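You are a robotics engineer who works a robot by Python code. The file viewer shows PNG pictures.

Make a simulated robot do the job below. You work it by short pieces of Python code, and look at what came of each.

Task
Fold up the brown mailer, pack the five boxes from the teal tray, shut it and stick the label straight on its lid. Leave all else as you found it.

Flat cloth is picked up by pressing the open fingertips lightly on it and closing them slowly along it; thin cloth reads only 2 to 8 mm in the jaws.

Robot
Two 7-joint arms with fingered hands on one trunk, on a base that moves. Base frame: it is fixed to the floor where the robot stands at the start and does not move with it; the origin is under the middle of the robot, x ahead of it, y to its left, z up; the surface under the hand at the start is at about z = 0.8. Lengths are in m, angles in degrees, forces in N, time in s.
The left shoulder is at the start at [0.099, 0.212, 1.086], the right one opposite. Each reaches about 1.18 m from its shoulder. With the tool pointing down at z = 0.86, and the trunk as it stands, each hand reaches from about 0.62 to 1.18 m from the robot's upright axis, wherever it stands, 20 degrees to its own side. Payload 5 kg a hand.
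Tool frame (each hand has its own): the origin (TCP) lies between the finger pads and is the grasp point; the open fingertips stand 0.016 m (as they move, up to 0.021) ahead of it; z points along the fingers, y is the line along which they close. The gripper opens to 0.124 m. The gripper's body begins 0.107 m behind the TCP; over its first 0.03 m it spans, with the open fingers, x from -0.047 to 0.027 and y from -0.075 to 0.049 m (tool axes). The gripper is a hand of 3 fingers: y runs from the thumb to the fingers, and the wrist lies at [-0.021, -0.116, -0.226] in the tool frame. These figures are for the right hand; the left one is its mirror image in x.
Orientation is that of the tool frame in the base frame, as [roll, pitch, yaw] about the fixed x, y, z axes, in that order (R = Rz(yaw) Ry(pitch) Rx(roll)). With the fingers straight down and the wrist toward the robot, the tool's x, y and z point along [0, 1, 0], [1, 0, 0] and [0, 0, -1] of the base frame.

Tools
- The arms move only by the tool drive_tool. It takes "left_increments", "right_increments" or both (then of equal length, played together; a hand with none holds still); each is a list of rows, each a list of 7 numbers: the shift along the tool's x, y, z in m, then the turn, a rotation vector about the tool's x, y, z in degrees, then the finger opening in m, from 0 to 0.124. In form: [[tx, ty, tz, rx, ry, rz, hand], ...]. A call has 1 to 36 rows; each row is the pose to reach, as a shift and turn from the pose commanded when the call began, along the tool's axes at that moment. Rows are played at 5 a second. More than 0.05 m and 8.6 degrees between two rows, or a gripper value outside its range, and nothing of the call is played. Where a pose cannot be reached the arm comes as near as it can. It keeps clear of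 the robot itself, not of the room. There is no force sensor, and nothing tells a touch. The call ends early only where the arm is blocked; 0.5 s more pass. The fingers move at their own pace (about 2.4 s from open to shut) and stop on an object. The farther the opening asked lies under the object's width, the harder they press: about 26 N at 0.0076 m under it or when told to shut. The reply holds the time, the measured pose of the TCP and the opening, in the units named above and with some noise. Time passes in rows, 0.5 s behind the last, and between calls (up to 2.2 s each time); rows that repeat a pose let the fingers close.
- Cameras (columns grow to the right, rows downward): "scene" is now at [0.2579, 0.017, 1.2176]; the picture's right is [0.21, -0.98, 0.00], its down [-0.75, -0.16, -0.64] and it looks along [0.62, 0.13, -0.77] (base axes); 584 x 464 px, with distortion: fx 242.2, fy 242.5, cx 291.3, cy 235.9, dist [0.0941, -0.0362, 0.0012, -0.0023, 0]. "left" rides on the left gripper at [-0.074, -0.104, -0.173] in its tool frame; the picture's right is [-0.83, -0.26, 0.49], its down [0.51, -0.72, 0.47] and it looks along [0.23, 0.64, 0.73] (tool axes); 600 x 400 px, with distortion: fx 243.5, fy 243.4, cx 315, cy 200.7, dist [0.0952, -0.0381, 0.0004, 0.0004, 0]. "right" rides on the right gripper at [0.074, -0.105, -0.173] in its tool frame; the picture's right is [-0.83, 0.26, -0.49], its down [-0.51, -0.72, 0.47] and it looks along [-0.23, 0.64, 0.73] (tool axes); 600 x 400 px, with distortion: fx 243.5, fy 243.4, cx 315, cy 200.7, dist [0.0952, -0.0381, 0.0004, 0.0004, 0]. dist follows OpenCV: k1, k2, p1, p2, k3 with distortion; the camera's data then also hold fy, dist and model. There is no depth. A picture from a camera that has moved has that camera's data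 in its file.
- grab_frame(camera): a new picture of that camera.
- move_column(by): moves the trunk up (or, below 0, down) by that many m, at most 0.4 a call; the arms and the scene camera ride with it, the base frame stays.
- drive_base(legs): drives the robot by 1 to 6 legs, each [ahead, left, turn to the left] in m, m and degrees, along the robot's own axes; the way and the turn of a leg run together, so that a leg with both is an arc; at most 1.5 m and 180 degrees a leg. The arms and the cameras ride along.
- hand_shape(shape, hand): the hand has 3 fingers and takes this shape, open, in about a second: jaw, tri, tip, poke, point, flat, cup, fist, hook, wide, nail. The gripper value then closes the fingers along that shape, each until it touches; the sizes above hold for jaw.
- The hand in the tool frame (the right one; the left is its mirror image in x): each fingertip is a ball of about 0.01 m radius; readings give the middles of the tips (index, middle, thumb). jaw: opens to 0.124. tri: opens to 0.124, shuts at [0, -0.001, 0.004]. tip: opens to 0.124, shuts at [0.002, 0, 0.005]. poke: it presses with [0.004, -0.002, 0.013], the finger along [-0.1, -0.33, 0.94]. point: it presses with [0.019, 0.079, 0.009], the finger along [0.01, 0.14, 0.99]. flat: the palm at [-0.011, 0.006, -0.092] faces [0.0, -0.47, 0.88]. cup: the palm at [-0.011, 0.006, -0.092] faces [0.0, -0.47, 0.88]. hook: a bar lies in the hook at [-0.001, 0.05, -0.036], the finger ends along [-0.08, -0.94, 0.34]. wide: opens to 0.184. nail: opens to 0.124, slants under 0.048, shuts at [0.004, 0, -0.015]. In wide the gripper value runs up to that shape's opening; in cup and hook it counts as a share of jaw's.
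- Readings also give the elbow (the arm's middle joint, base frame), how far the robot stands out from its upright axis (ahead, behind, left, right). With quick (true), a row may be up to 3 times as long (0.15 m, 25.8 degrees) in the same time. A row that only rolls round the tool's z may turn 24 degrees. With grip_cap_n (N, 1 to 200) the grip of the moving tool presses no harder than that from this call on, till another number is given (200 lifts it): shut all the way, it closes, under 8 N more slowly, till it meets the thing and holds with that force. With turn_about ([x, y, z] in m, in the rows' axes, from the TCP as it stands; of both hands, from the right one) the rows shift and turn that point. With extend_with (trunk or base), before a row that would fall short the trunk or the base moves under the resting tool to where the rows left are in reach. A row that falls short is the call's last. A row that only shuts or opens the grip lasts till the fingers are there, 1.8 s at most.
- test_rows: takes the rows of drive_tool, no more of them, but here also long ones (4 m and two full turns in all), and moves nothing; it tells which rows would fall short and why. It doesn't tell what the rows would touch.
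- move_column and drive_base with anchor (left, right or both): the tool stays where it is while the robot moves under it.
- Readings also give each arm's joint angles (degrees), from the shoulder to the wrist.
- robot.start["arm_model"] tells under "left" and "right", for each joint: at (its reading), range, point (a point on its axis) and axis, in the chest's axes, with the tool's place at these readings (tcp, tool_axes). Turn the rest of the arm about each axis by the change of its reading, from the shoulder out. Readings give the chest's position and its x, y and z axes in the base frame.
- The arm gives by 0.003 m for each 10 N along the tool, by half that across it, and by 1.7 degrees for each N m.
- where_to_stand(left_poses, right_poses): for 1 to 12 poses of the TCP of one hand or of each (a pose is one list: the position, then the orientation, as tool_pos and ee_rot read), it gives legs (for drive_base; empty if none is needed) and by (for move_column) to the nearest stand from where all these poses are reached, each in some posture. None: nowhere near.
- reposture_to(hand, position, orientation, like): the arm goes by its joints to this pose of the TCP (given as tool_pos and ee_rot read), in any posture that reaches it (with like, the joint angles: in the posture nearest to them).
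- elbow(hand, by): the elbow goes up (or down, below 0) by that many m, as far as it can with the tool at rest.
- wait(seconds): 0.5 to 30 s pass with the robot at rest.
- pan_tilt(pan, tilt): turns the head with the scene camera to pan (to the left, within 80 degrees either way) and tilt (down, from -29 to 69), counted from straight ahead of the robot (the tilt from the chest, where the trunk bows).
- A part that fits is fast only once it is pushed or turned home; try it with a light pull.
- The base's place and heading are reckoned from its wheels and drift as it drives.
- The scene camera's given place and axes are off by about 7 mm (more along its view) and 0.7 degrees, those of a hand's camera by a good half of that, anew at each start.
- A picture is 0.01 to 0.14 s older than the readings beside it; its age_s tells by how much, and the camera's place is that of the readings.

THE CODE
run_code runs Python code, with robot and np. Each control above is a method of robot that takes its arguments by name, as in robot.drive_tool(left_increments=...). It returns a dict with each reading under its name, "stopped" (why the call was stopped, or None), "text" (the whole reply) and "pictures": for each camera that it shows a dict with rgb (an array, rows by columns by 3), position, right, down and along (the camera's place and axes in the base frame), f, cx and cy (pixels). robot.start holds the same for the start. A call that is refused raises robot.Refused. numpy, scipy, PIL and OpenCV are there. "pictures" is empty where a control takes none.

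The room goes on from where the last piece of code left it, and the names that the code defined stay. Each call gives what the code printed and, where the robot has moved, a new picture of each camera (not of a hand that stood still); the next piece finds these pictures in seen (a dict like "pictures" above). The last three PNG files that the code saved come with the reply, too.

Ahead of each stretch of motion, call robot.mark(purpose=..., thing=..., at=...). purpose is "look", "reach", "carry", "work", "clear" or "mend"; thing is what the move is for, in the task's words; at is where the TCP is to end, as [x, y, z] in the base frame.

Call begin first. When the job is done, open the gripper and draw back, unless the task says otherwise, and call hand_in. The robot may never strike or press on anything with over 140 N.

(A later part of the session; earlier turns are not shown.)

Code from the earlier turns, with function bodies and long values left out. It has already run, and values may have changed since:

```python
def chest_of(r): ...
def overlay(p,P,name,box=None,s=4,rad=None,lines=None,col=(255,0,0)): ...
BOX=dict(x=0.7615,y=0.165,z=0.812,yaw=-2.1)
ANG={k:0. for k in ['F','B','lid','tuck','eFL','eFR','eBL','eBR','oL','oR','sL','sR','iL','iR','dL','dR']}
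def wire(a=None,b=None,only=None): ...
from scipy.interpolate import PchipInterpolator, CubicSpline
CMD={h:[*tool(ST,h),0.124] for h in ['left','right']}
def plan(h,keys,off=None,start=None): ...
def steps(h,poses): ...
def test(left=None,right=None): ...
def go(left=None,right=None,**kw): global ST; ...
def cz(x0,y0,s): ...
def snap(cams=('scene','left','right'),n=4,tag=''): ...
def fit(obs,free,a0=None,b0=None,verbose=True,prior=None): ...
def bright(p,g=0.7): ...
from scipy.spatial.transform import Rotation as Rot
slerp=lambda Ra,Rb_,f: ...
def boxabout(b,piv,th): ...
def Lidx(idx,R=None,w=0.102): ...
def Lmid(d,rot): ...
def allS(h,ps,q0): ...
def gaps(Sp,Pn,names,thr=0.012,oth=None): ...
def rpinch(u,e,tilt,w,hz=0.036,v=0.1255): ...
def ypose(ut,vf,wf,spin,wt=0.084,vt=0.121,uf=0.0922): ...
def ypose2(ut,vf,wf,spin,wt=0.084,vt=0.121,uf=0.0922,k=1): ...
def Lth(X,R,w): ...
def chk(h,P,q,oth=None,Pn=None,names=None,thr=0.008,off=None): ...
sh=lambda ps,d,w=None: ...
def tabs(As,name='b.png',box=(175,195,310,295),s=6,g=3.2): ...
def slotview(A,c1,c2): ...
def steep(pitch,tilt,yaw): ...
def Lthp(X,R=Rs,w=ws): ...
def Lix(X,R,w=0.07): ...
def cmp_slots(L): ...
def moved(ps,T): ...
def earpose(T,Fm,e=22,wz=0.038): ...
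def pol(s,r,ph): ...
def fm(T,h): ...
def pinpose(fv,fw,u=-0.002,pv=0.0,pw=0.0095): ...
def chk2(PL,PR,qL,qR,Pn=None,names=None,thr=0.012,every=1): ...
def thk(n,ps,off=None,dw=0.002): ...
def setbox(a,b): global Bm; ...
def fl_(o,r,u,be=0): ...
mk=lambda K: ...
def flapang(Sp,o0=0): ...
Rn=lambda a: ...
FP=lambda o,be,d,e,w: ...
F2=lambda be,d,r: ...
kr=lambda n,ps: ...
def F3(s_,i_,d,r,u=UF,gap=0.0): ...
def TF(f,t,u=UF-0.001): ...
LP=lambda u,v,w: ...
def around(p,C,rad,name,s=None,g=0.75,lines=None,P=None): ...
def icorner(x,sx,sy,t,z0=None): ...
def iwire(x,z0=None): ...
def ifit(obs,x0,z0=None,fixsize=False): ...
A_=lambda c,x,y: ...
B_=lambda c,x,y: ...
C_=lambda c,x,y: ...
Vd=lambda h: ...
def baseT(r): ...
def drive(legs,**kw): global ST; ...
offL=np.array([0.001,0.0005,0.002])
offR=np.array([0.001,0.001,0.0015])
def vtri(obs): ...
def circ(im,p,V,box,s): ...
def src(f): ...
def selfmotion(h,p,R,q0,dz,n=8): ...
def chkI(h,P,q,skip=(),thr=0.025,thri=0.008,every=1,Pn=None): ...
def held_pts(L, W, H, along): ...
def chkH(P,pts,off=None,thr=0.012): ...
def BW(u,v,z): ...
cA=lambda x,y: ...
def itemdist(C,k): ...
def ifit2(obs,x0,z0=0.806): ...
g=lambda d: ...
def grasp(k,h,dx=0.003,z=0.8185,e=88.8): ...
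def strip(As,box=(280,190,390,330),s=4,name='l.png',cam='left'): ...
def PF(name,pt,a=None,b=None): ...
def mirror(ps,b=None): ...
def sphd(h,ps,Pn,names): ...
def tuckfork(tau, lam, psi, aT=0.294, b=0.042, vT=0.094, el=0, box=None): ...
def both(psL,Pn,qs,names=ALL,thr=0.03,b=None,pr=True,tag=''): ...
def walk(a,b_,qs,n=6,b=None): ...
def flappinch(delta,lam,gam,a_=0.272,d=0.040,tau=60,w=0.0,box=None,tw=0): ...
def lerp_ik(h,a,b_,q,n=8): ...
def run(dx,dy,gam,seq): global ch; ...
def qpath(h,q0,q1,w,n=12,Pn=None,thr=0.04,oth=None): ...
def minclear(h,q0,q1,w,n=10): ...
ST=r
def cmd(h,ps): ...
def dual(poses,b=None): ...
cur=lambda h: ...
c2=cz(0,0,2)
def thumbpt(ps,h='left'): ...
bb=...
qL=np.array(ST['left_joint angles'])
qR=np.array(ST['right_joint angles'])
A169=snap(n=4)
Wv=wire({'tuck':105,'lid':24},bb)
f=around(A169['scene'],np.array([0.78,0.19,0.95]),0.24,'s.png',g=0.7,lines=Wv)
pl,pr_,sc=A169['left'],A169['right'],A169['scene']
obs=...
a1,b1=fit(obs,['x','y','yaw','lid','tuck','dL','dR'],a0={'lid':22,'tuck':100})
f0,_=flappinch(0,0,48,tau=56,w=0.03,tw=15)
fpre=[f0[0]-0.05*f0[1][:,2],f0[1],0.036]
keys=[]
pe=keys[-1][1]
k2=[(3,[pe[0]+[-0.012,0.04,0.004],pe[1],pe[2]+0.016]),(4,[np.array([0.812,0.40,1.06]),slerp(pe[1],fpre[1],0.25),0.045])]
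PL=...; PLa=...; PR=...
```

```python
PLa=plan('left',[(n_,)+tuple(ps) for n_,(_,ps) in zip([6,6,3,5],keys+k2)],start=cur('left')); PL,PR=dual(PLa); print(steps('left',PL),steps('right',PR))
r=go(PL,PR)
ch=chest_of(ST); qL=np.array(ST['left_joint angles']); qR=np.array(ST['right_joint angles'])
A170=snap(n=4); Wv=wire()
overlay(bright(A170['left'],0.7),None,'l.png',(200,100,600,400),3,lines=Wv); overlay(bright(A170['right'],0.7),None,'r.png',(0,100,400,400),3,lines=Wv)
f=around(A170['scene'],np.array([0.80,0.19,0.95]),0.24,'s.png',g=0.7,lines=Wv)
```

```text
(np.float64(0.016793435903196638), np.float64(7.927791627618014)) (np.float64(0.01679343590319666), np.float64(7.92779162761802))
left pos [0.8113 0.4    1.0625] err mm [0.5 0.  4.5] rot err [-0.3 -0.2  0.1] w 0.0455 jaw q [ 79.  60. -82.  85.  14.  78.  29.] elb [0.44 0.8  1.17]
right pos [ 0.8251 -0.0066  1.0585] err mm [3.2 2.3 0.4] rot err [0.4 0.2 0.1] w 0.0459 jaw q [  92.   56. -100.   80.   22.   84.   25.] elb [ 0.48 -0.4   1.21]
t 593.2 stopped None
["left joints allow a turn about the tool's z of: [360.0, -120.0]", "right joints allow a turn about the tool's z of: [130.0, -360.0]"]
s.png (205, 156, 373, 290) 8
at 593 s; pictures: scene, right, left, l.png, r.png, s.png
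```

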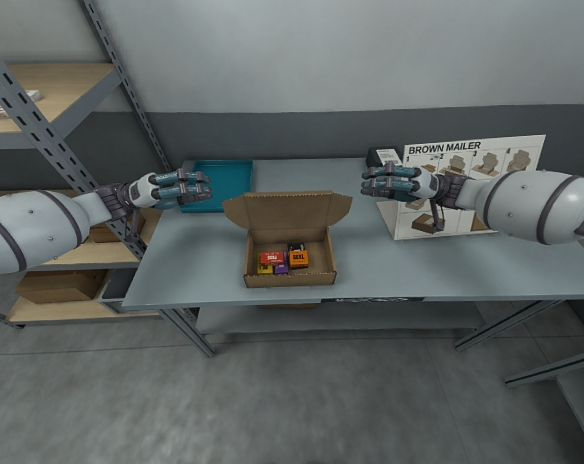

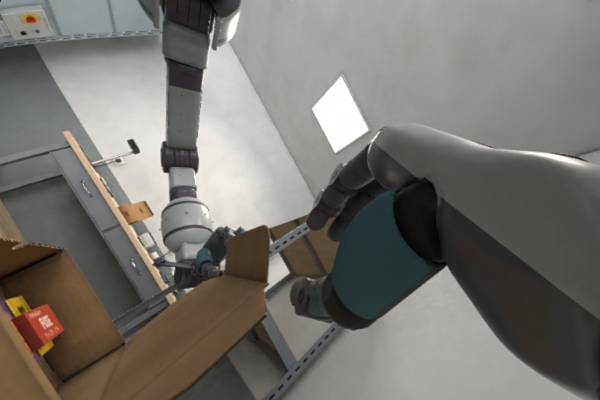

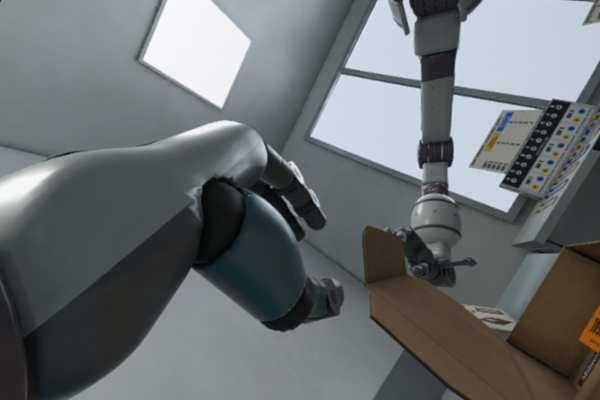

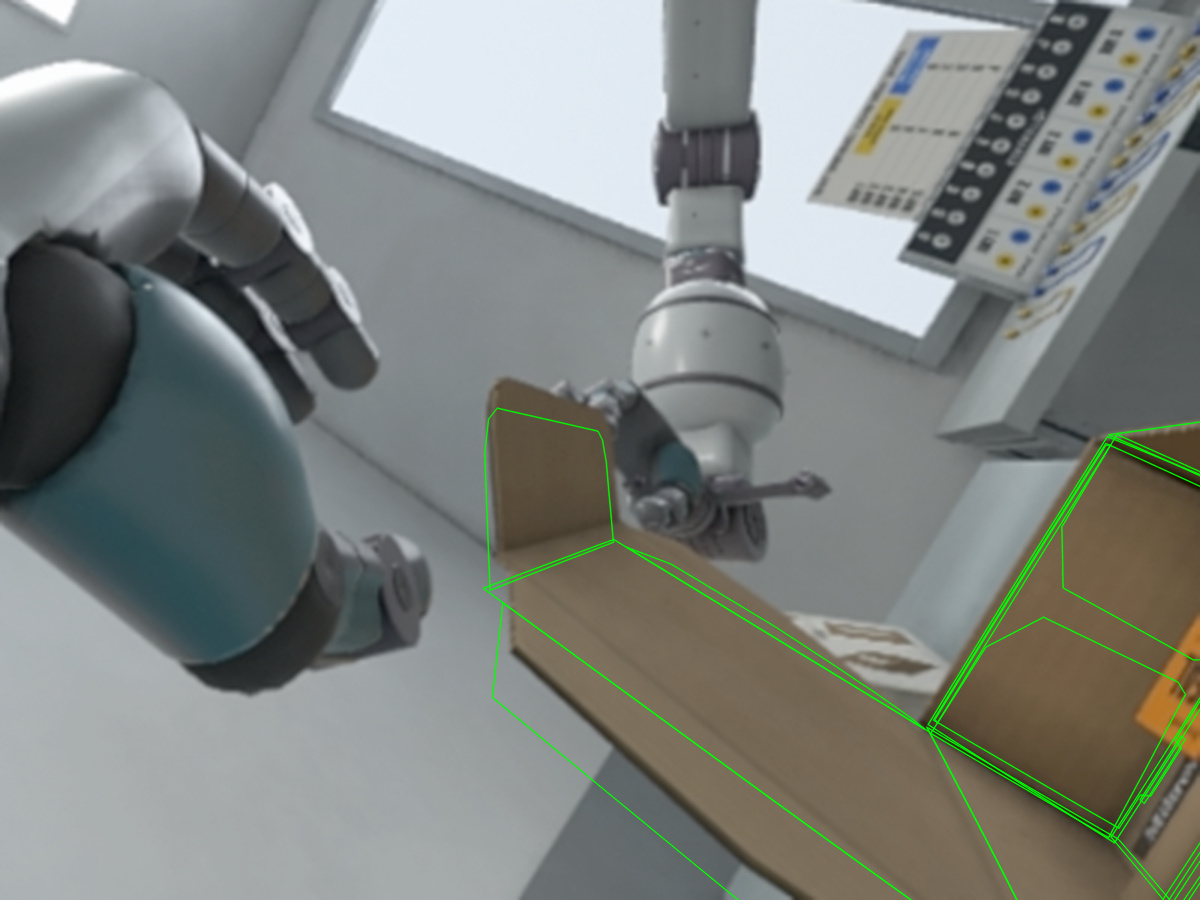

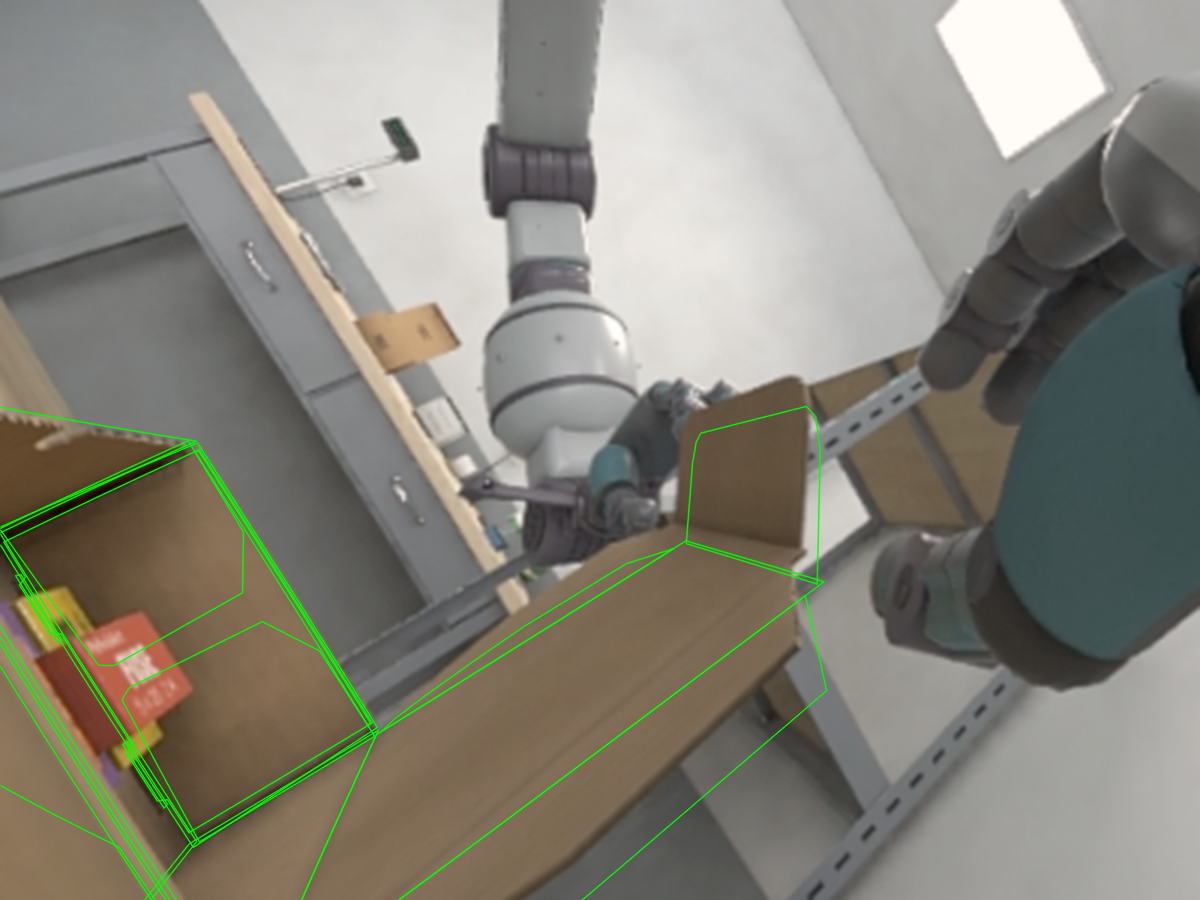

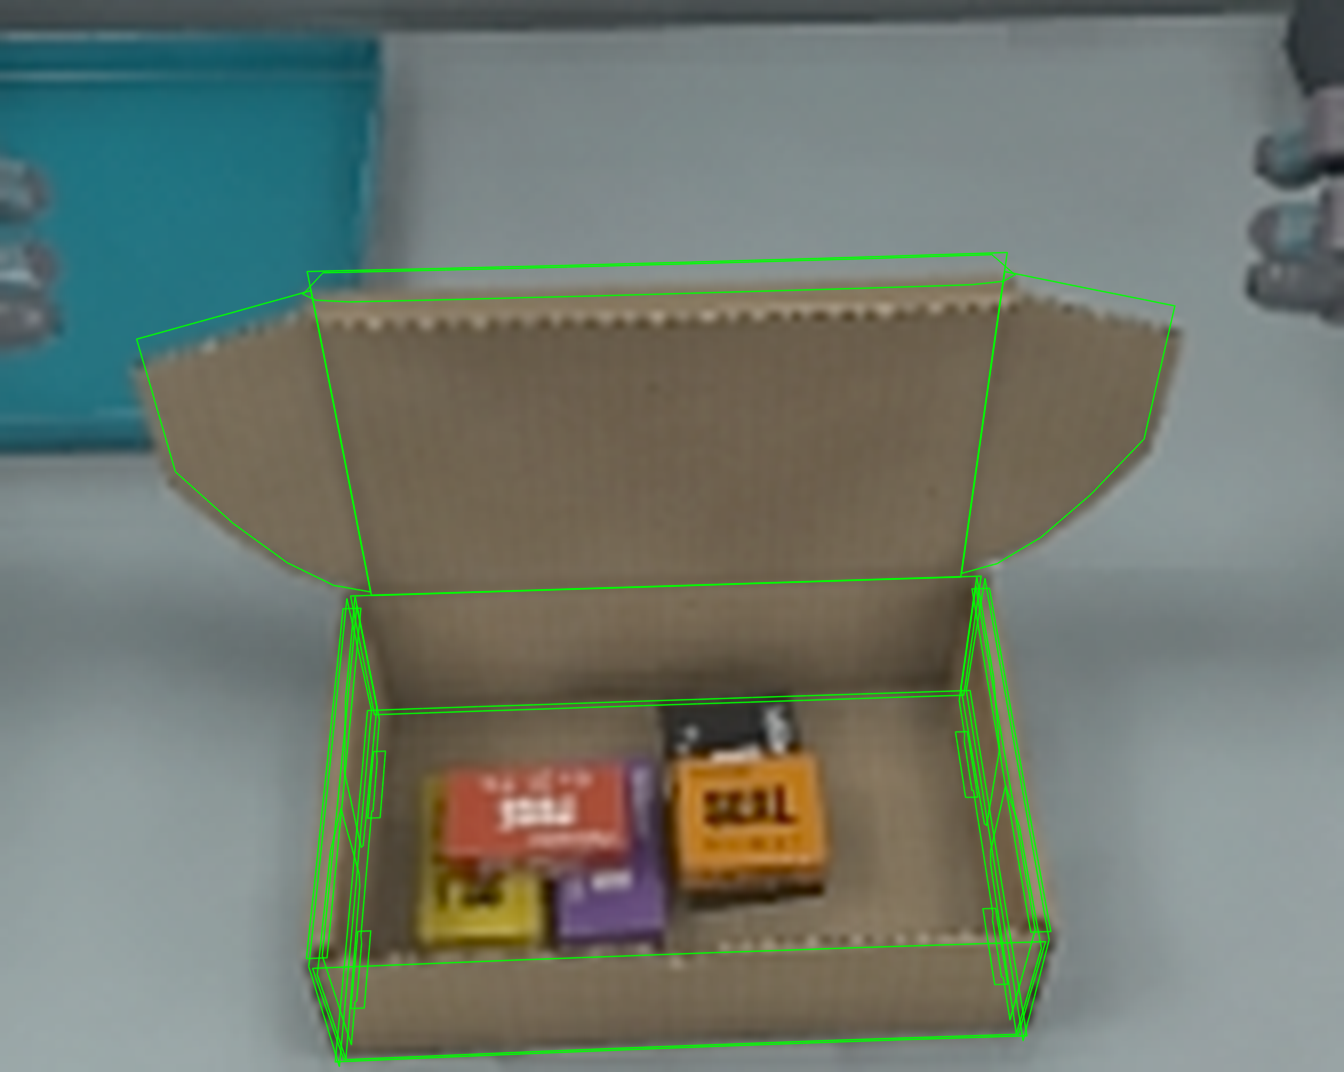

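```python
cl=cz(200,100,3); cr=cz(0,100,3); pl,pr_,sc=A170['left'],A170['right'],A170['scene']
obs=[(pl,'dL',(.286,.181),cl(513,651)),(pl,'lid',(.315,.118),cl(497,555)),(pl,'lid',(.315,-.118),cl(620,523)),(pl,'tuck',(.381,.095),cl(505,379)),(pl,'lid',(.155,-.118),cl(928,724)),(pl,'F',(-.155,-.1262),cl(1102,435)),(pl,'dL',((.286,.181),(.223,.181)),cl(750,860)),
     (pr_,'dR',(.286,-.181),cr(797,648)),(pr_,'lid',(.315,-.118),cr(803,551)),(pr_,'lid',(.315,.118),cr(676,524)),(pr_,'tuck',(.381,-.095),cr(792,378)),(pr_,'lid',(.155,.118),cr(372,730)),(pr_,'F',(-.155,.1262),cr(192,443)),(pr_,'dR',((.286,-.181),(.223,-.181)),cr(560,865)),
     (sc,'F',(-.155,.1262),f(310,958)),(sc,'F',(-.155,-.1262),f(1050,933)),(sc,'F',(-.0818,.1262,-.0027),f(340,1058)),(sc,'F',(-.0818,-.1262,-.0027),f(1024,1033)),
     (sc,'tuck',((.381,-.09),(.381,.09)),f(450,325)),(sc,'tuck',((.381,-.09),(.381,.09)),f(900,312)),(sc,'dL',(.286,.181),f(131,368)),(sc,'dR',(.286,-.181),f(1181,330))]
a1,b1=fit(obs,['x','y','yaw','lid','tuck','dL','dR','B','F'],a0={'lid':6,'tuck':57})
setbox(a1,b1)
B0=dict(BOX); lam0=ANG['lid']
def boxat(du): c,s=np.cos(np.radians(B0['yaw'])),np.sin(np.radians(B0['yaw'])); return {**B0,'x':B0['x']+du*c,'y':B0['y']+du*s}
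qs=(qL,qR); prev=cur('left')
for de,lam,tw,bx,w in [(0,lam0,15,0,.03),(25,lam0,15,0,.004),(50,lam0+1,8,0.003,.003),(75,lam0+3,-5,0.008,.003),(97,14,-12,0.015,.004),(97,33,-12,0.035,.004),(95,52,-12,0.05,.004)]:
    b=boxat(bx); ps,Pn=flappinch(de,lam,48,w=w,box=b,tw=tw,tau=ANG['tuck'])
    qs=(lerp_ik('left',prev,ps,qs[0],8),lerp_ik('right',mirror(prev),mirror(ps),qs[1],8)); prev=ps
    print(ps[0].round(3),end=' '); qs=both(ps,Pn,qs,tag=(de,round(lam),tw),b=b)
```

```text
{'x': (np.float64(0.7637), np.float64(2.4)), 'y': (np.float64(0.1949), np.float64(1.1)), 'yaw': (np.float64(1.8822), np.float64(0.2)), 'lid': (np.float64(0.7), np.float64(2.4)), 'tuck': (np.float64(55.1), np.float64(1.2)), 'dL': (np.float64(-0.4), np.float64(1.1)), 'dR': (np.float64(-1.8), np.float64(1.2)), 'B': (np.float64(91.1), np.float64(2.1)), 'F': (np.float64(86.2), np.float64(2.1))}
res [0.9 0.9 1.1 1.1 1.8 1.8 0.6 2.  1.1 0.7 0.7 0.5 1.7 0.1 0.9 1.  0.4 0.9 0.2 0.3 0.5 0.1]
[0.834 0.36  0.993] (0, 1, 15) L [102, 53, -93, 92, -49, 75, 22] 0.0 [0.52, 0.76, 1.26] {} R [115, 48, -111, 89, -38, 72, 13] 0.0 [0.55, -0.35, 1.32] {}
[0.816 0.354 0.993] (25, 1, 15) L [103, 61, -95, 107, -56, 52, 46] 0.0 [0.47, 0.8, 1.27] {'in-dL': 0, 'mi-dL': 0, 'th-dL': 0} R [118, 56, -115, 104, -43, 48, 35] 0.0 [0.5, -0.4, 1.33] {}
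[0.802 0.342 0.992] (50, 2, 8) L [105, 64, -100, 116, -67, 34, 73] 0.0 [0.44, 0.82, 1.28] {'in-dL': 0, 'mi-dL': 0, 'th-dL': 0} R [122, 59, -122, 113, -48, 28, 56] 0.0 [0.48, -0.41, 1.35] {}
[0.795 0.326 0.99 ] (75, 4, -5) L [106, 66, -106, 121, -84, 17, 101] 0.0 [0.43, 0.82, 1.28] {'in-dL': 0, 'mi-dL': 0, 'th-dL': 0} R [123, 60, -127, 119, -47, 10, 67] 0.0 [0.47, -0.42, 1.35] {}
[0.782 0.309 0.978] (97, 14, -12) L [60, 64, -65, 130, -161, 22, 163] 0.0 [0.37, 0.82, 1.14] {'in-dL': 0, 'mi-dL': 0, 'th-dL': 0, 'pa-tuck': 29} R [122, 57, -137, 128, -44, -25, 64] 0.0 [0.48, -0.41, 1.34] {}
[0.772 0.309 0.948] (97, 33, -12) L [23, 50, -32, 127, -161, 13, 127] 0.0 [0.25, 0.76, 0.99] {'in-dL': 0, 'mi-dL': 0, 'th-dL': 0, 'pa-tuck': 29} R [108, 57, -134, 125, -68, -42, 62] 0.0 [0.49, -0.41, 1.27] {}
[0.769 0.31  0.911] (95, 52, -12) L [17, 45, -32, 117, -161, -10, 105] 0.0 [0.21, 0.73, 0.96] {'in-dL': 0, 'mi-dL': 0, 'th-dL': 0, 'pa-tuck': 30, 'ca-table': 6} R [97, 52, -134, 115, -87, -58, 59] 0.0 [0.5, -0.38, 1.22] {'ca-table': -2}
at 593 s; pictures: none, as the robot has not moved
```

```python
TAU=ANG['tuck']
KS=np.array([[0,lam0,15,0],[25,lam0,15,0],[50,lam0+1,8,0.003],[75,lam0+3,-4,0.008],[96,13,-10,0.016],[97,32,-10,0.036],[96,50,-10,0.052]])
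def flapseq(gam,ts,a_=0.274,d=0.041,KS=KS,w=0.003):
    out=[]; I=PchipInterpolator(np.arange(len(KS)),KS)
    for t in ts:
        de,lam,tw,bx=I(t); b=boxat(bx); ps,Pn=flappinch(de,lam,gam,a_=a_,d=d,w=w,box=b,tw=tw,tau=TAU); out.append((ps,Pn,b))
    return out
c0=cur('left')
for gam in (54,58):
  for up in (0.08,0.12):
    q=selfmotion('left',c0[0],c0[1],qL,up,4)[-1]; S=flapseq(gam,np.linspace(0,6,25))
    qs=(lerp_ik('left',c0,S[0][0],q,10),lerp_ik('right',cur('right'),mirror(S[0][0]),qR,10)); print('gam',gam,'up',up,q.round(0))
    for i,(ps,Pn,b) in enumerate(S): qs=both(ps,Pn,qs,b=b,pr=(i in(0,12,14,16,20,24)),tag=i,thr=0.025)
```

```text
gam 54 up 0.08 [ 102.   58. -116.   84.   29.   83.   17.]
0 L [129, 45, -130, 93, -32, 64, 14] 0.0 [0.55, 0.72, 1.4] {'in-dL': 0, 'mi-dL': 0, 'th-dL': 0} R [118, 46, -113, 90, -42, 72, 18] 0.0 [0.56, -0.35, 1.34] {}
12 L [137, 54, -143, 120, -26, 6, 58] 0.0 [0.48, 0.78, 1.42] {'in-dL': 0, 'mi-dL': 0, 'th-dL': 0} R [127, 57, -129, 118, -51, 14, 78] 0.0 [0.48, -0.41, 1.37] {}
14 L [134, 55, -143, 126, -24, -11, 59] 0.0 [0.48, 0.78, 1.4] {'in-dL': 0, 'mi-dL': 0, 'th-dL': 0} R [135, 52, -143, 123, -46, -8, 80] 0.0 [0.5, -0.39, 1.41] {}
16 L [128, 56, -140, 129, -28, -24, 58] 0.0 [0.49, 0.79, 1.37] {'in-dL': 0, 'mi-tuck': 3, 'mi-dL': 0, 'th-dL': 0, 'pa-tuck': 24} R [131, 52, -144, 127, -40, -22, 71] 0.0 [0.5, -0.39, 1.39] {}
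20 L [112, 57, -136, 129, -53, -42, 57] 0.0 [0.49, 0.79, 1.29] {'in-dL': 0, 'mi-tuck': 3, 'mi-dL': 0, 'th-dL': 0, 'pa-tuck': 24} R [117, 54, -142, 127, -58, -42, 64] 0.0 [0.51, -0.39, 1.32] {}
24 L [100, 53, -136, 121, -74, -57, 55] 0.0 [0.5, 0.77, 1.23] {'in-dL': 0, 'mi-tuck': 3, 'mi-dL': 0, 'th-dL': 0, 'pa-tuck': 24} R [105, 50, -141, 119, -77, -58, 61] 0.0 [0.53, -0.37, 1.25] {}
gam 54 up 0.12 [ 112.   54. -132.   84.   37.   87.   11.]
0 L [136, 39, -144, 93, -19, 60, 4] 0.0 [0.56, 0.69, 1.45] {'in-dL': 0, 'mi-dL': 0, 'th-dL': 0} R [118, 46, -113, 90, -42, 72, 18] 0.0 [0.56, -0.35, 1.34] {}
12 L [137, 54, -143, 120, -25, 5, 57] 0.0 [0.48, 0.78, 1.42] {'in-dL': 0, 'mi-dL': 0, 'th-dL': 0} R [127, 57, -129, 118, -51, 14, 78] 0.0 [0.48, -0.41, 1.37] {}
14 L [134, 55, -142, 126, -23, -10, 58] 0.0 [0.48, 0.78, 1.4] {'in-dL': 0, 'mi-dL': 0, 'th-dL': 0} R [135, 52, -143, 123, -46, -8, 80] 0.0 [0.5, -0.39, 1.41] {}
16 L [128, 56, -139, 129, -28, -24, 57] 0.0 [0.48, 0.79, 1.37] {'in-dL': 0, 'mi-tuck': 3, 'mi-dL': 0, 'th-dL': 0, 'pa-tuck': 24} R [131, 52, -144, 127, -40, -22, 71] 0.0 [0.5, -0.39, 1.39] {}
20 L [111, 57, -135, 129, -53, -42, 56] 0.0 [0.48, 0.79, 1.29] {'in-dL': 0, 'mi-tuck': 3, 'mi-dL': 0, 'th-dL': 0, 'pa-tuck': 24} R [117, 54, -142, 127, -58, -42, 64] 0.0 [0.51, -0.39, 1.32] {}
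24 L [100, 53, -135, 121, -74, -57, 55] 0.0 [0.5, 0.77, 1.23] {'in-dL': 0, 'mi-tuck': 3, 'mi-dL': 0, 'th-dL': 0, 'pa-tuck': 24} R [105, 50, -141, 119, -77, -58, 61] 0.0 [0.53, -0.37, 1.25] {}
gam 58 up 0.08 [ 102.   58. -116.   84.   29.   83.   17.]
0 L [130, 43, -131, 94, -34, 64, 17] 0.0 [0.56, 0.71, 1.41] {'in-dL': 0, 'mi-dL': 0, 'th-dL': 0} R [119, 45, -115, 91, -44, 72, 22] 0.0 [0.56, -0.34, 1.35] {}
12 L [138, 52, -144, 119, -27, 9, 63] 0.0 [0.49, 0.77, 1.43] {'in-dL': 0, 'mi-dL': 0, 'th-dL': 0} R [127, 56, -129, 116, -51, 18, 82] 0.0 [0.49, -0.4, 1.37] {}
14 L [136, 53, -144, 124, -21, -7, 61] 0.0 [0.49, 0.77, 1.42] {'in-dL': 0, 'mi-tuck': 3, 'mi-dL': 0, 'th-dL': 0, 'pa-tuck': 24} R [136, 52, -143, 122, -48, -4, 87] 0.0 [0.5, -0.38, 1.42] {}
16 L [130, 55, -141, 128, -25, -21, 60] 0.0 [0.49, 0.78, 1.38] {'in-dL': 0, 'mi-tuck': -2, 'mi-dL': 0, 'th-dL': 0, 'pa-tuck': 21} R [133, 52, -144, 126, -37, -18, 73] 0.0 [0.5, -0.39, 1.4] {}
20 L [114, 57, -136, 129, -50, -39, 58] 0.0 [0.48, 0.79, 1.3] {'in-dL': 0, 'mi-tuck': -3, 'mi-dL': 0, 'th-dL': 0, 'pa-tuck': 21} R [119, 54, -142, 127, -56, -38, 66] 0.0 [0.5, -0.4, 1.33] {}
24 L [102, 54, -135, 123, -72, -54, 57] 0.0 [0.5, 0.77, 1.24] {'in-dL': 0, 'mi-tuck': -2, 'mi-dL': 0, 'th-dL': 0, 'pa-tuck': 21} R [106, 51, -141, 121, -75, -54, 62] 0.0 [0.52, -0.38, 1.26] {}
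gam 58 up 0.12 [ 112.   54. -132.   84.   37.   87.   11.]
0 L [137, 38, -144, 94, -22, 60, 9] 0.0 [0.57, 0.68, 1.46] {'in-dL': 0, 'mi-dL': 0, 'th-dL': 0} R [119, 45, -115, 91, -44, 72, 22] 0.0 [0.56, -0.34, 1.35] {}
12 L [138, 52, -144, 119, -27, 9, 63] 0.0 [0.49, 0.77, 1.43] {'in-dL': 0, 'mi-dL': 0, 'th-dL': 0} R [127, 56, -129, 116, -51, 18, 82] 0.0 [0.49, -0.4, 1.37] {}
14 L [136, 53, -144, 124, -21, -7, 61] 0.0 [0.49, 0.77, 1.42] {'in-dL': 0, 'mi-tuck': 3, 'mi-dL': 0, 'th-dL': 0, 'pa-tuck': 24} R [136, 52, -143, 122, -48, -4, 87] 0.0 [0.5, -0.38, 1.42] {}
16 L [130, 55, -141, 128, -25, -21, 60] 0.0 [0.49, 0.78, 1.38] {'in-dL': 0, 'mi-tuck': -2, 'mi-dL': 0, 'th-dL': 0, 'pa-tuck': 21} R [133, 52, -144, 126, -37, -18, 73] 0.0 [0.5, -0.39, 1.4] {}
20 L [114, 57, -136, 129, -50, -39, 58] 0.0 [0.48, 0.79, 1.3] {'in-dL': 0, 'mi-tuck': -3, 'mi-dL': 0, 'th-dL': 0, 'pa-tuck': 21} R [119, 54, -142, 127, -56, -38, 66] 0.0 [0.5, -0.4, 1.33] {}
24 L [102, 54, -135, 123, -72, -54, 57] 0.0 [0.5, 0.77, 1.24] {'in-dL': 0, 'mi-tuck': -2, 'mi-dL': 0, 'th-dL': 0, 'pa-tuck': 21} R [106, 51, -141, 121, -75, -54, 62] 0.0 [0.52, -0.38, 1.26] {}
at 593 s; pictures: none, as the robot has not moved
```

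```python
GAM=53
S0_=flapseq(GAM,[0],w=0.03)[0]; f0=S0_[0]; z0_=flappinch(0,lam0,GAM,tau=TAU)[0][1][:,2]
fpre=[f0[0]-0.05*z0_,f0[1],0.032]
PLa=plan('left',[(6,[0.828,0.405,1.052],slerp(c0[1],f0[1],0.55),0.038),(6,fpre[0],fpre[1],0.032),(4,f0[0],f0[1],0.028)],start=c0)
PL,PR=dual(PLa); print(steps('left',PL),steps('right',PR))
q=selfmotion('left',c0[0],c0[1],qL,0.05,4)[-1]
chk2(PL,PR,q,qR,thr=0.02,every=2)
assert steps('right',PR)[1]<8.6
robot.mark(purpose='reach',thing='mailer dust flaps',at=f0[0].round(3).tolist())
ST=robot.elbow(hand='left',by=0.05); print(ST['left_joint angles'],ST['stopped'])
r=go(PL,PR)
ch=chest_of(ST); qL=np.array(ST['left_joint angles']); qR=np.array(ST['right_joint angles'])
A171=snap(n=4); Wv=wire()
overlay(bright(A171['left'],0.7),None,'l.png',(200,100,600,400),3,lines=Wv); overlay(bright(A171['right'],0.7),None,'r.png',(0,100,400,400),3,lines=Wv)
```

```text
(np.float64(0.015735874005442848), np.float64(8.320255926095498)) (np.float64(0.01573587400544286), np.float64(8.399947578750592))
0 L [  96   59 -104   83   17   82   22] 0.0 {} R [  95   55 -101   78   15   86   25] 0.0 {}
2 L [ 102   57 -105   81    5   83   20] 0.0 {} R [ 101   53 -103   76    3   88   22] 0.0 {}
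4 L [ 107   56 -107   81   -6   83   19] 0.0 {} R [ 106   52 -104   76   -8   87   20] 0.0 {}
6 L [ 112   55 -109   84  -17   81   19] 0.0 {} R [ 110   51 -106   79  -18   85   19] 0.0 {}
8 L [ 118   54 -111   88  -30   78   19] 0.0 {} R [ 115   51 -108   84  -31   81   18] 0.0 {}
10 L [ 121   53 -113   93  -39   74   20] 0.0 {} R [ 119   50 -110   89  -40   78   18] 0.0 {}
12 L [ 121   52 -114   93  -41   73   20] 0.0 {'in-dL': 16, 'mi-dL': 20} R [ 119   49 -111   90  -42   76   18] 0.0 {'in-dR': 18}
14 L [ 119   51 -114   93  -41   71   20] 0.0 {'in-dL': 12, 'mi-dL': 12, 'th-dL': 12} R [ 117   48 -111   90  -42   74   18] 0.0 {'in-dR': 14, 'mi-dR': 13, 'th-dR': 11}
15 L [ 118   50 -114   93  -42   69   20] 0.0 {'in-dL': 12, 'mi-dL': 12, 'th-dL': 11} R [ 116   47 -111   90  -42   73   18] 0.0 {'in-dR': 13, 'mi-dR': 12, 'th-dR': 10}
[91.9, 60.0, -100.7, 84.8, 22.9, 80.6, 22.2] None
left pos [0.8334 0.3584 0.9973] err mm [ 0.7 -2.1  3.6] rot err [-0.4 -0.4  0.1] w 0.029 jaw q [ 117.   51. -111.   94.  -43.   70.   22.] elb [0.53 0.75 1.33]
right pos [0.8433 0.0342 0.9949] err mm [1.5 0.9 1.1] rot err [ 0.7  0.3 -0.1] w 0.0295 jaw q [ 117.   47. -112.   90.  -42.   73.   18.] elb [ 0.55 -0.35  1.33]
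t 598.3 stopped None
["left joints allow a turn about the tool's z of: [160.0, -290.0]", "right joints allow a turn about the tool's z of: [300.0, -300.0]"]
at 598 s; pictures: scene, right, left, l.png, r.png
```

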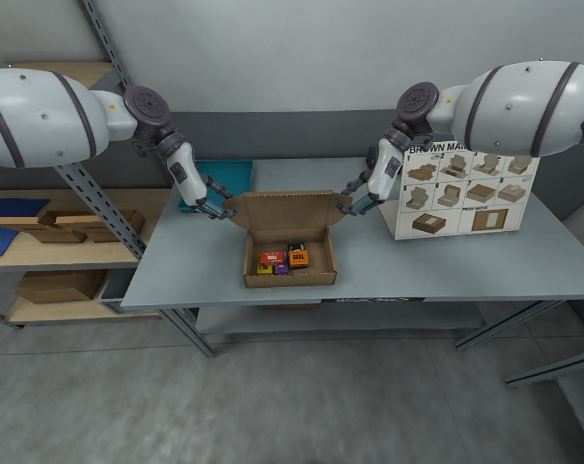

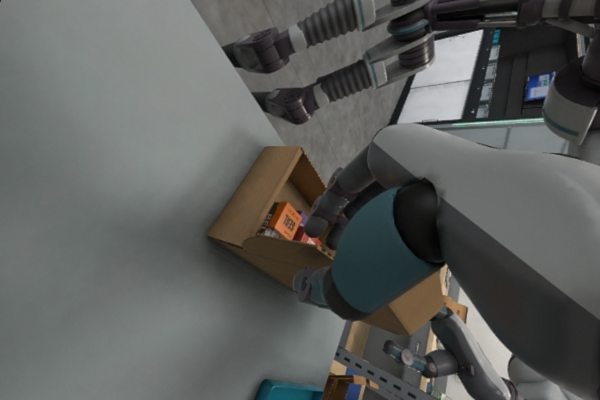

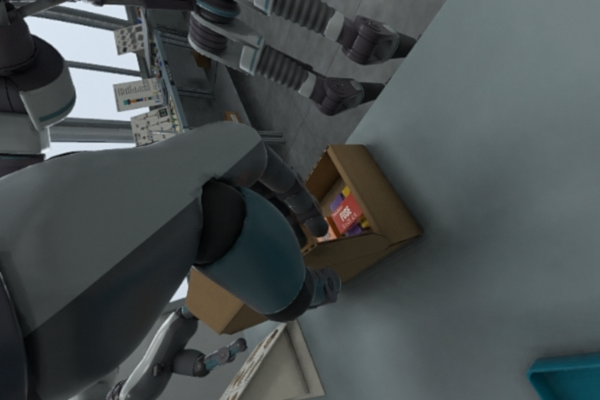

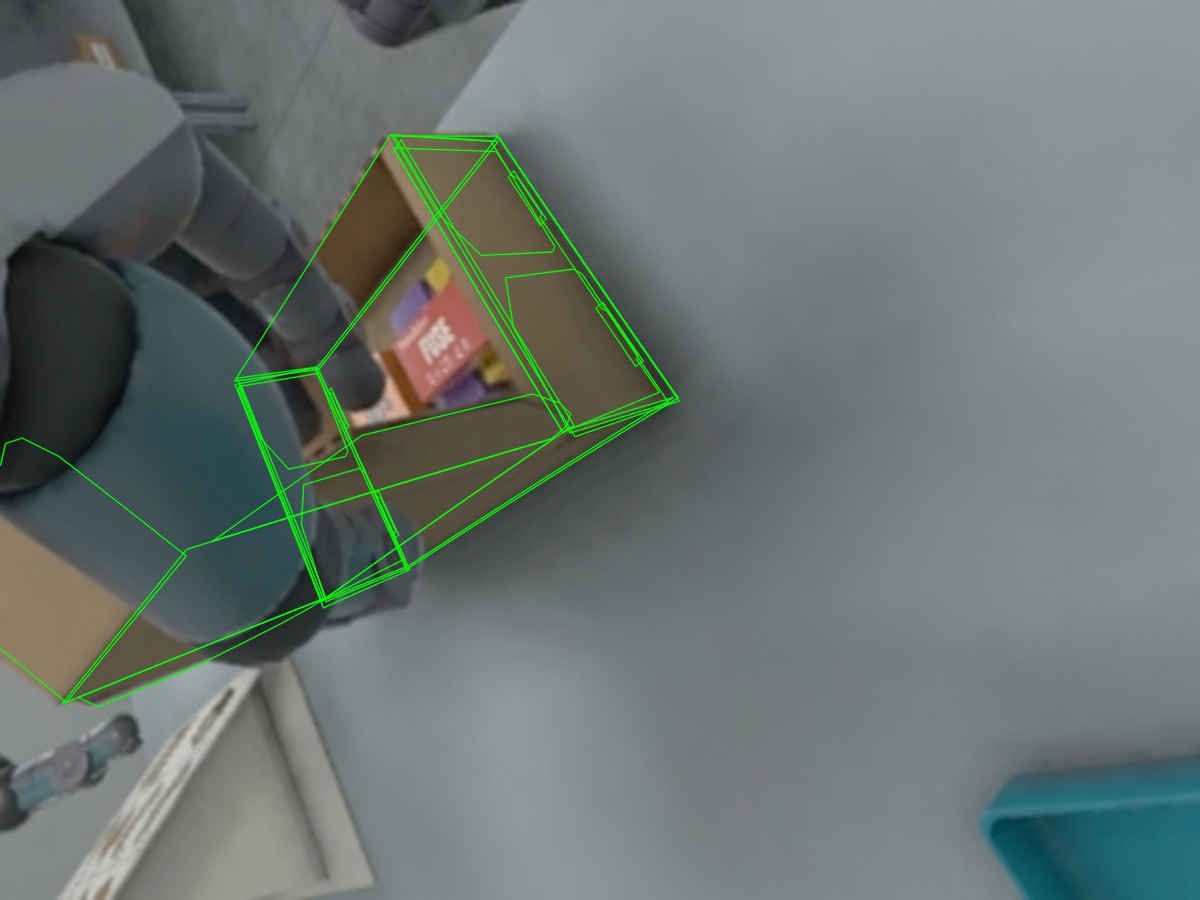

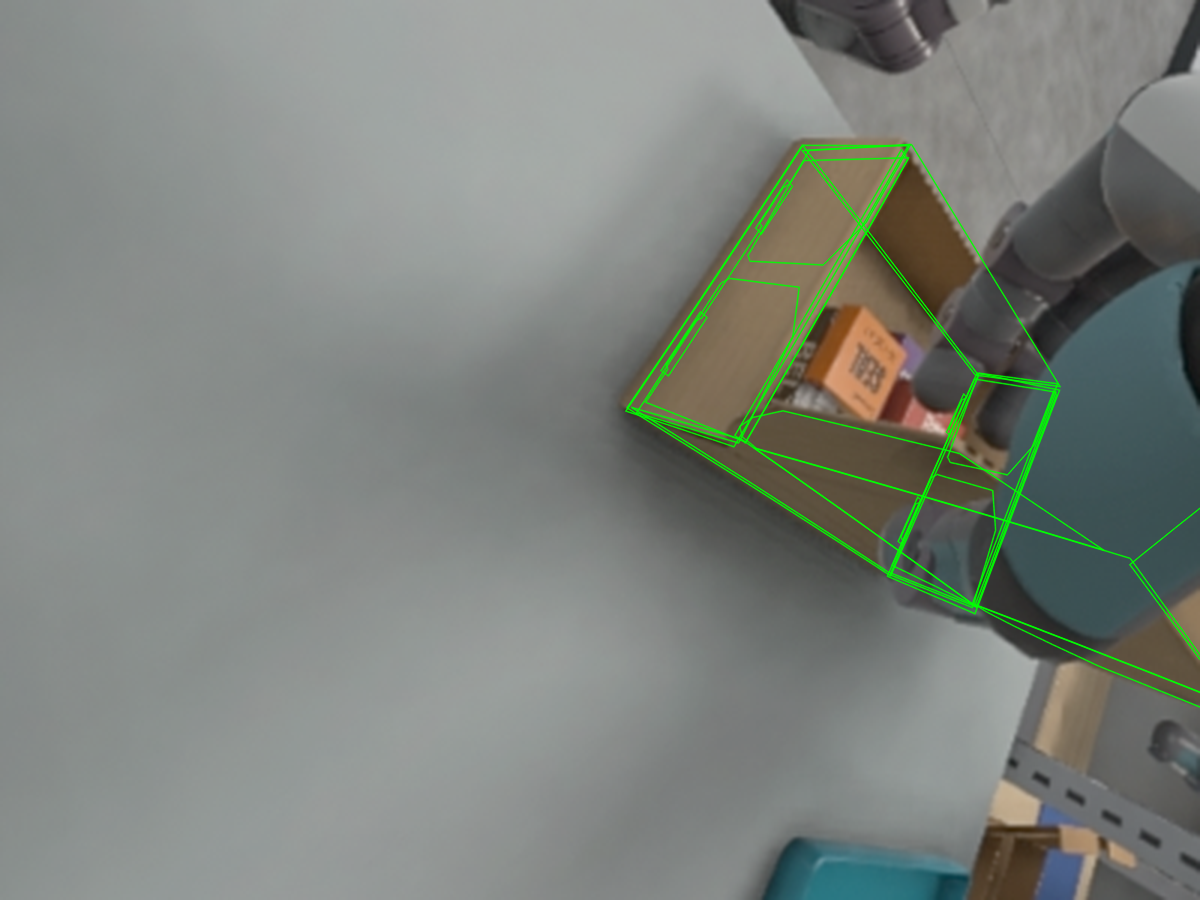

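```python
offL[:]=[0.001,-0.0008,0.0028]; offR[:]=[0.002,0.001,0.0014]
def dualS(S,w=0.0): return [cmd('left',[s[0][0],s[0][1],w]) for s in S],[cmd('right',mirror([s[0][0],s[0][1],w],s[2])) for s in S]
ts=np.linspace(0,1,17)[1:]; ts=4*(0.75*ts+0.25*(3*ts**2-2*ts**3))
S=flapseq(GAM,ts); PL,PR=dualS(S); print(steps('left',PL),steps('right',PR))
test(PL,PR)
robot.mark(purpose='work',thing='mailer dust flaps folded in',at=S[-1][0][0].round(3).tolist())
r=go([[CMD['left'][0],CMD['left'][1],0.0]],[[CMD['right'][0],CMD['right'][1],0.0]],grip_cap_n=18)
r=go(PL,PR)
ch=chest_of(ST); qL=np.array(ST['left_joint angles']); qR=np.array(ST['right_joint angles'])
A172=snap(n=4); Wv=wire({'dL':96,'dR':96,'lid':13},S[-1][2])
overlay(bright(A172['left'],0.7),None,'l.png',(200,100,600,400),3,lines=Wv); overlay(bright(A172['right'],0.7),None,'r.png',(0,100,400,400),3,lines=Wv)
f=around(A172['scene'],np.array([0.80,0.19,0.93]),0.22,'s.png',g=0.7,lines=Wv)
```

```text
(np.float64(0.006115751819744762), np.float64(6.38840365205329)) (np.float64(0.006115751819744801), np.float64(6.388403652053288))
left 16 rows, max step [0.006 6.388]
right 16 rows, max step [0.006 6.388]
every row is in reach
left fingertips at the last pose, as now bent (base frame): [[0.783, 0.285, 0.975], [0.797, 0.288, 0.993], [0.786, 0.335, 0.976]]
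right fingertips at the last pose, as now bent (base frame): [[0.788, 0.107, 0.976], [0.803, 0.106, 0.995], [0.795, 0.058, 0.977]]
left pos [0.8332 0.3586 0.9973] err mm [ 0.5 -1.9  3.6] rot err [-0.5 -0.2  0.1] w 0.0 jaw q [ 117.   51. -111.   93.  -43.   70.   22.] elb [0.53 0.75 1.33]
right pos [0.8433 0.0345 0.9949] err mm [1.5 1.2 1.1] rot err [ 0.8  0.3 -0.1] w 0.0017 jaw q [ 117.   47. -112.   90.  -41.   73.   18.] elb [ 0.55 -0.35  1.33]
t 601.0 stopped None
["left joints allow a turn about the tool's z of: [160.0, -290.0]", "right joints allow a turn about the tool's z of: [300.0, -300.0]"]
left pos [0.7832 0.3097 0.9836] err mm [ 1.  -0.8  5.2] rot err [-0.2 -0.1  0.5] w 0.0 jaw q [ 128.   56. -140.  130.  -29.  -26.   58.] elb [0.48 0.79 1.37]
right pos [0.7908 0.0812 0.982 ] err mm [2.1 0.5 2.2] rot err [0.4 0.5 0. ] w 0.0012 jaw q [ 133.   51. -146.  127.  -43.  -24.   75.] elb [ 0.51 -0.38  1.4 ]
t 605.1 stopped None
["left joints allow a turn about the tool's z of: [20.0, -230.0]", "right joints allow a turn about the tool's z of: [230.0, -20.0]"]
s.png (214, 167, 364, 287) 9
at 605 s; pictures: scene, right, left, l.png, r.png, s.png
```

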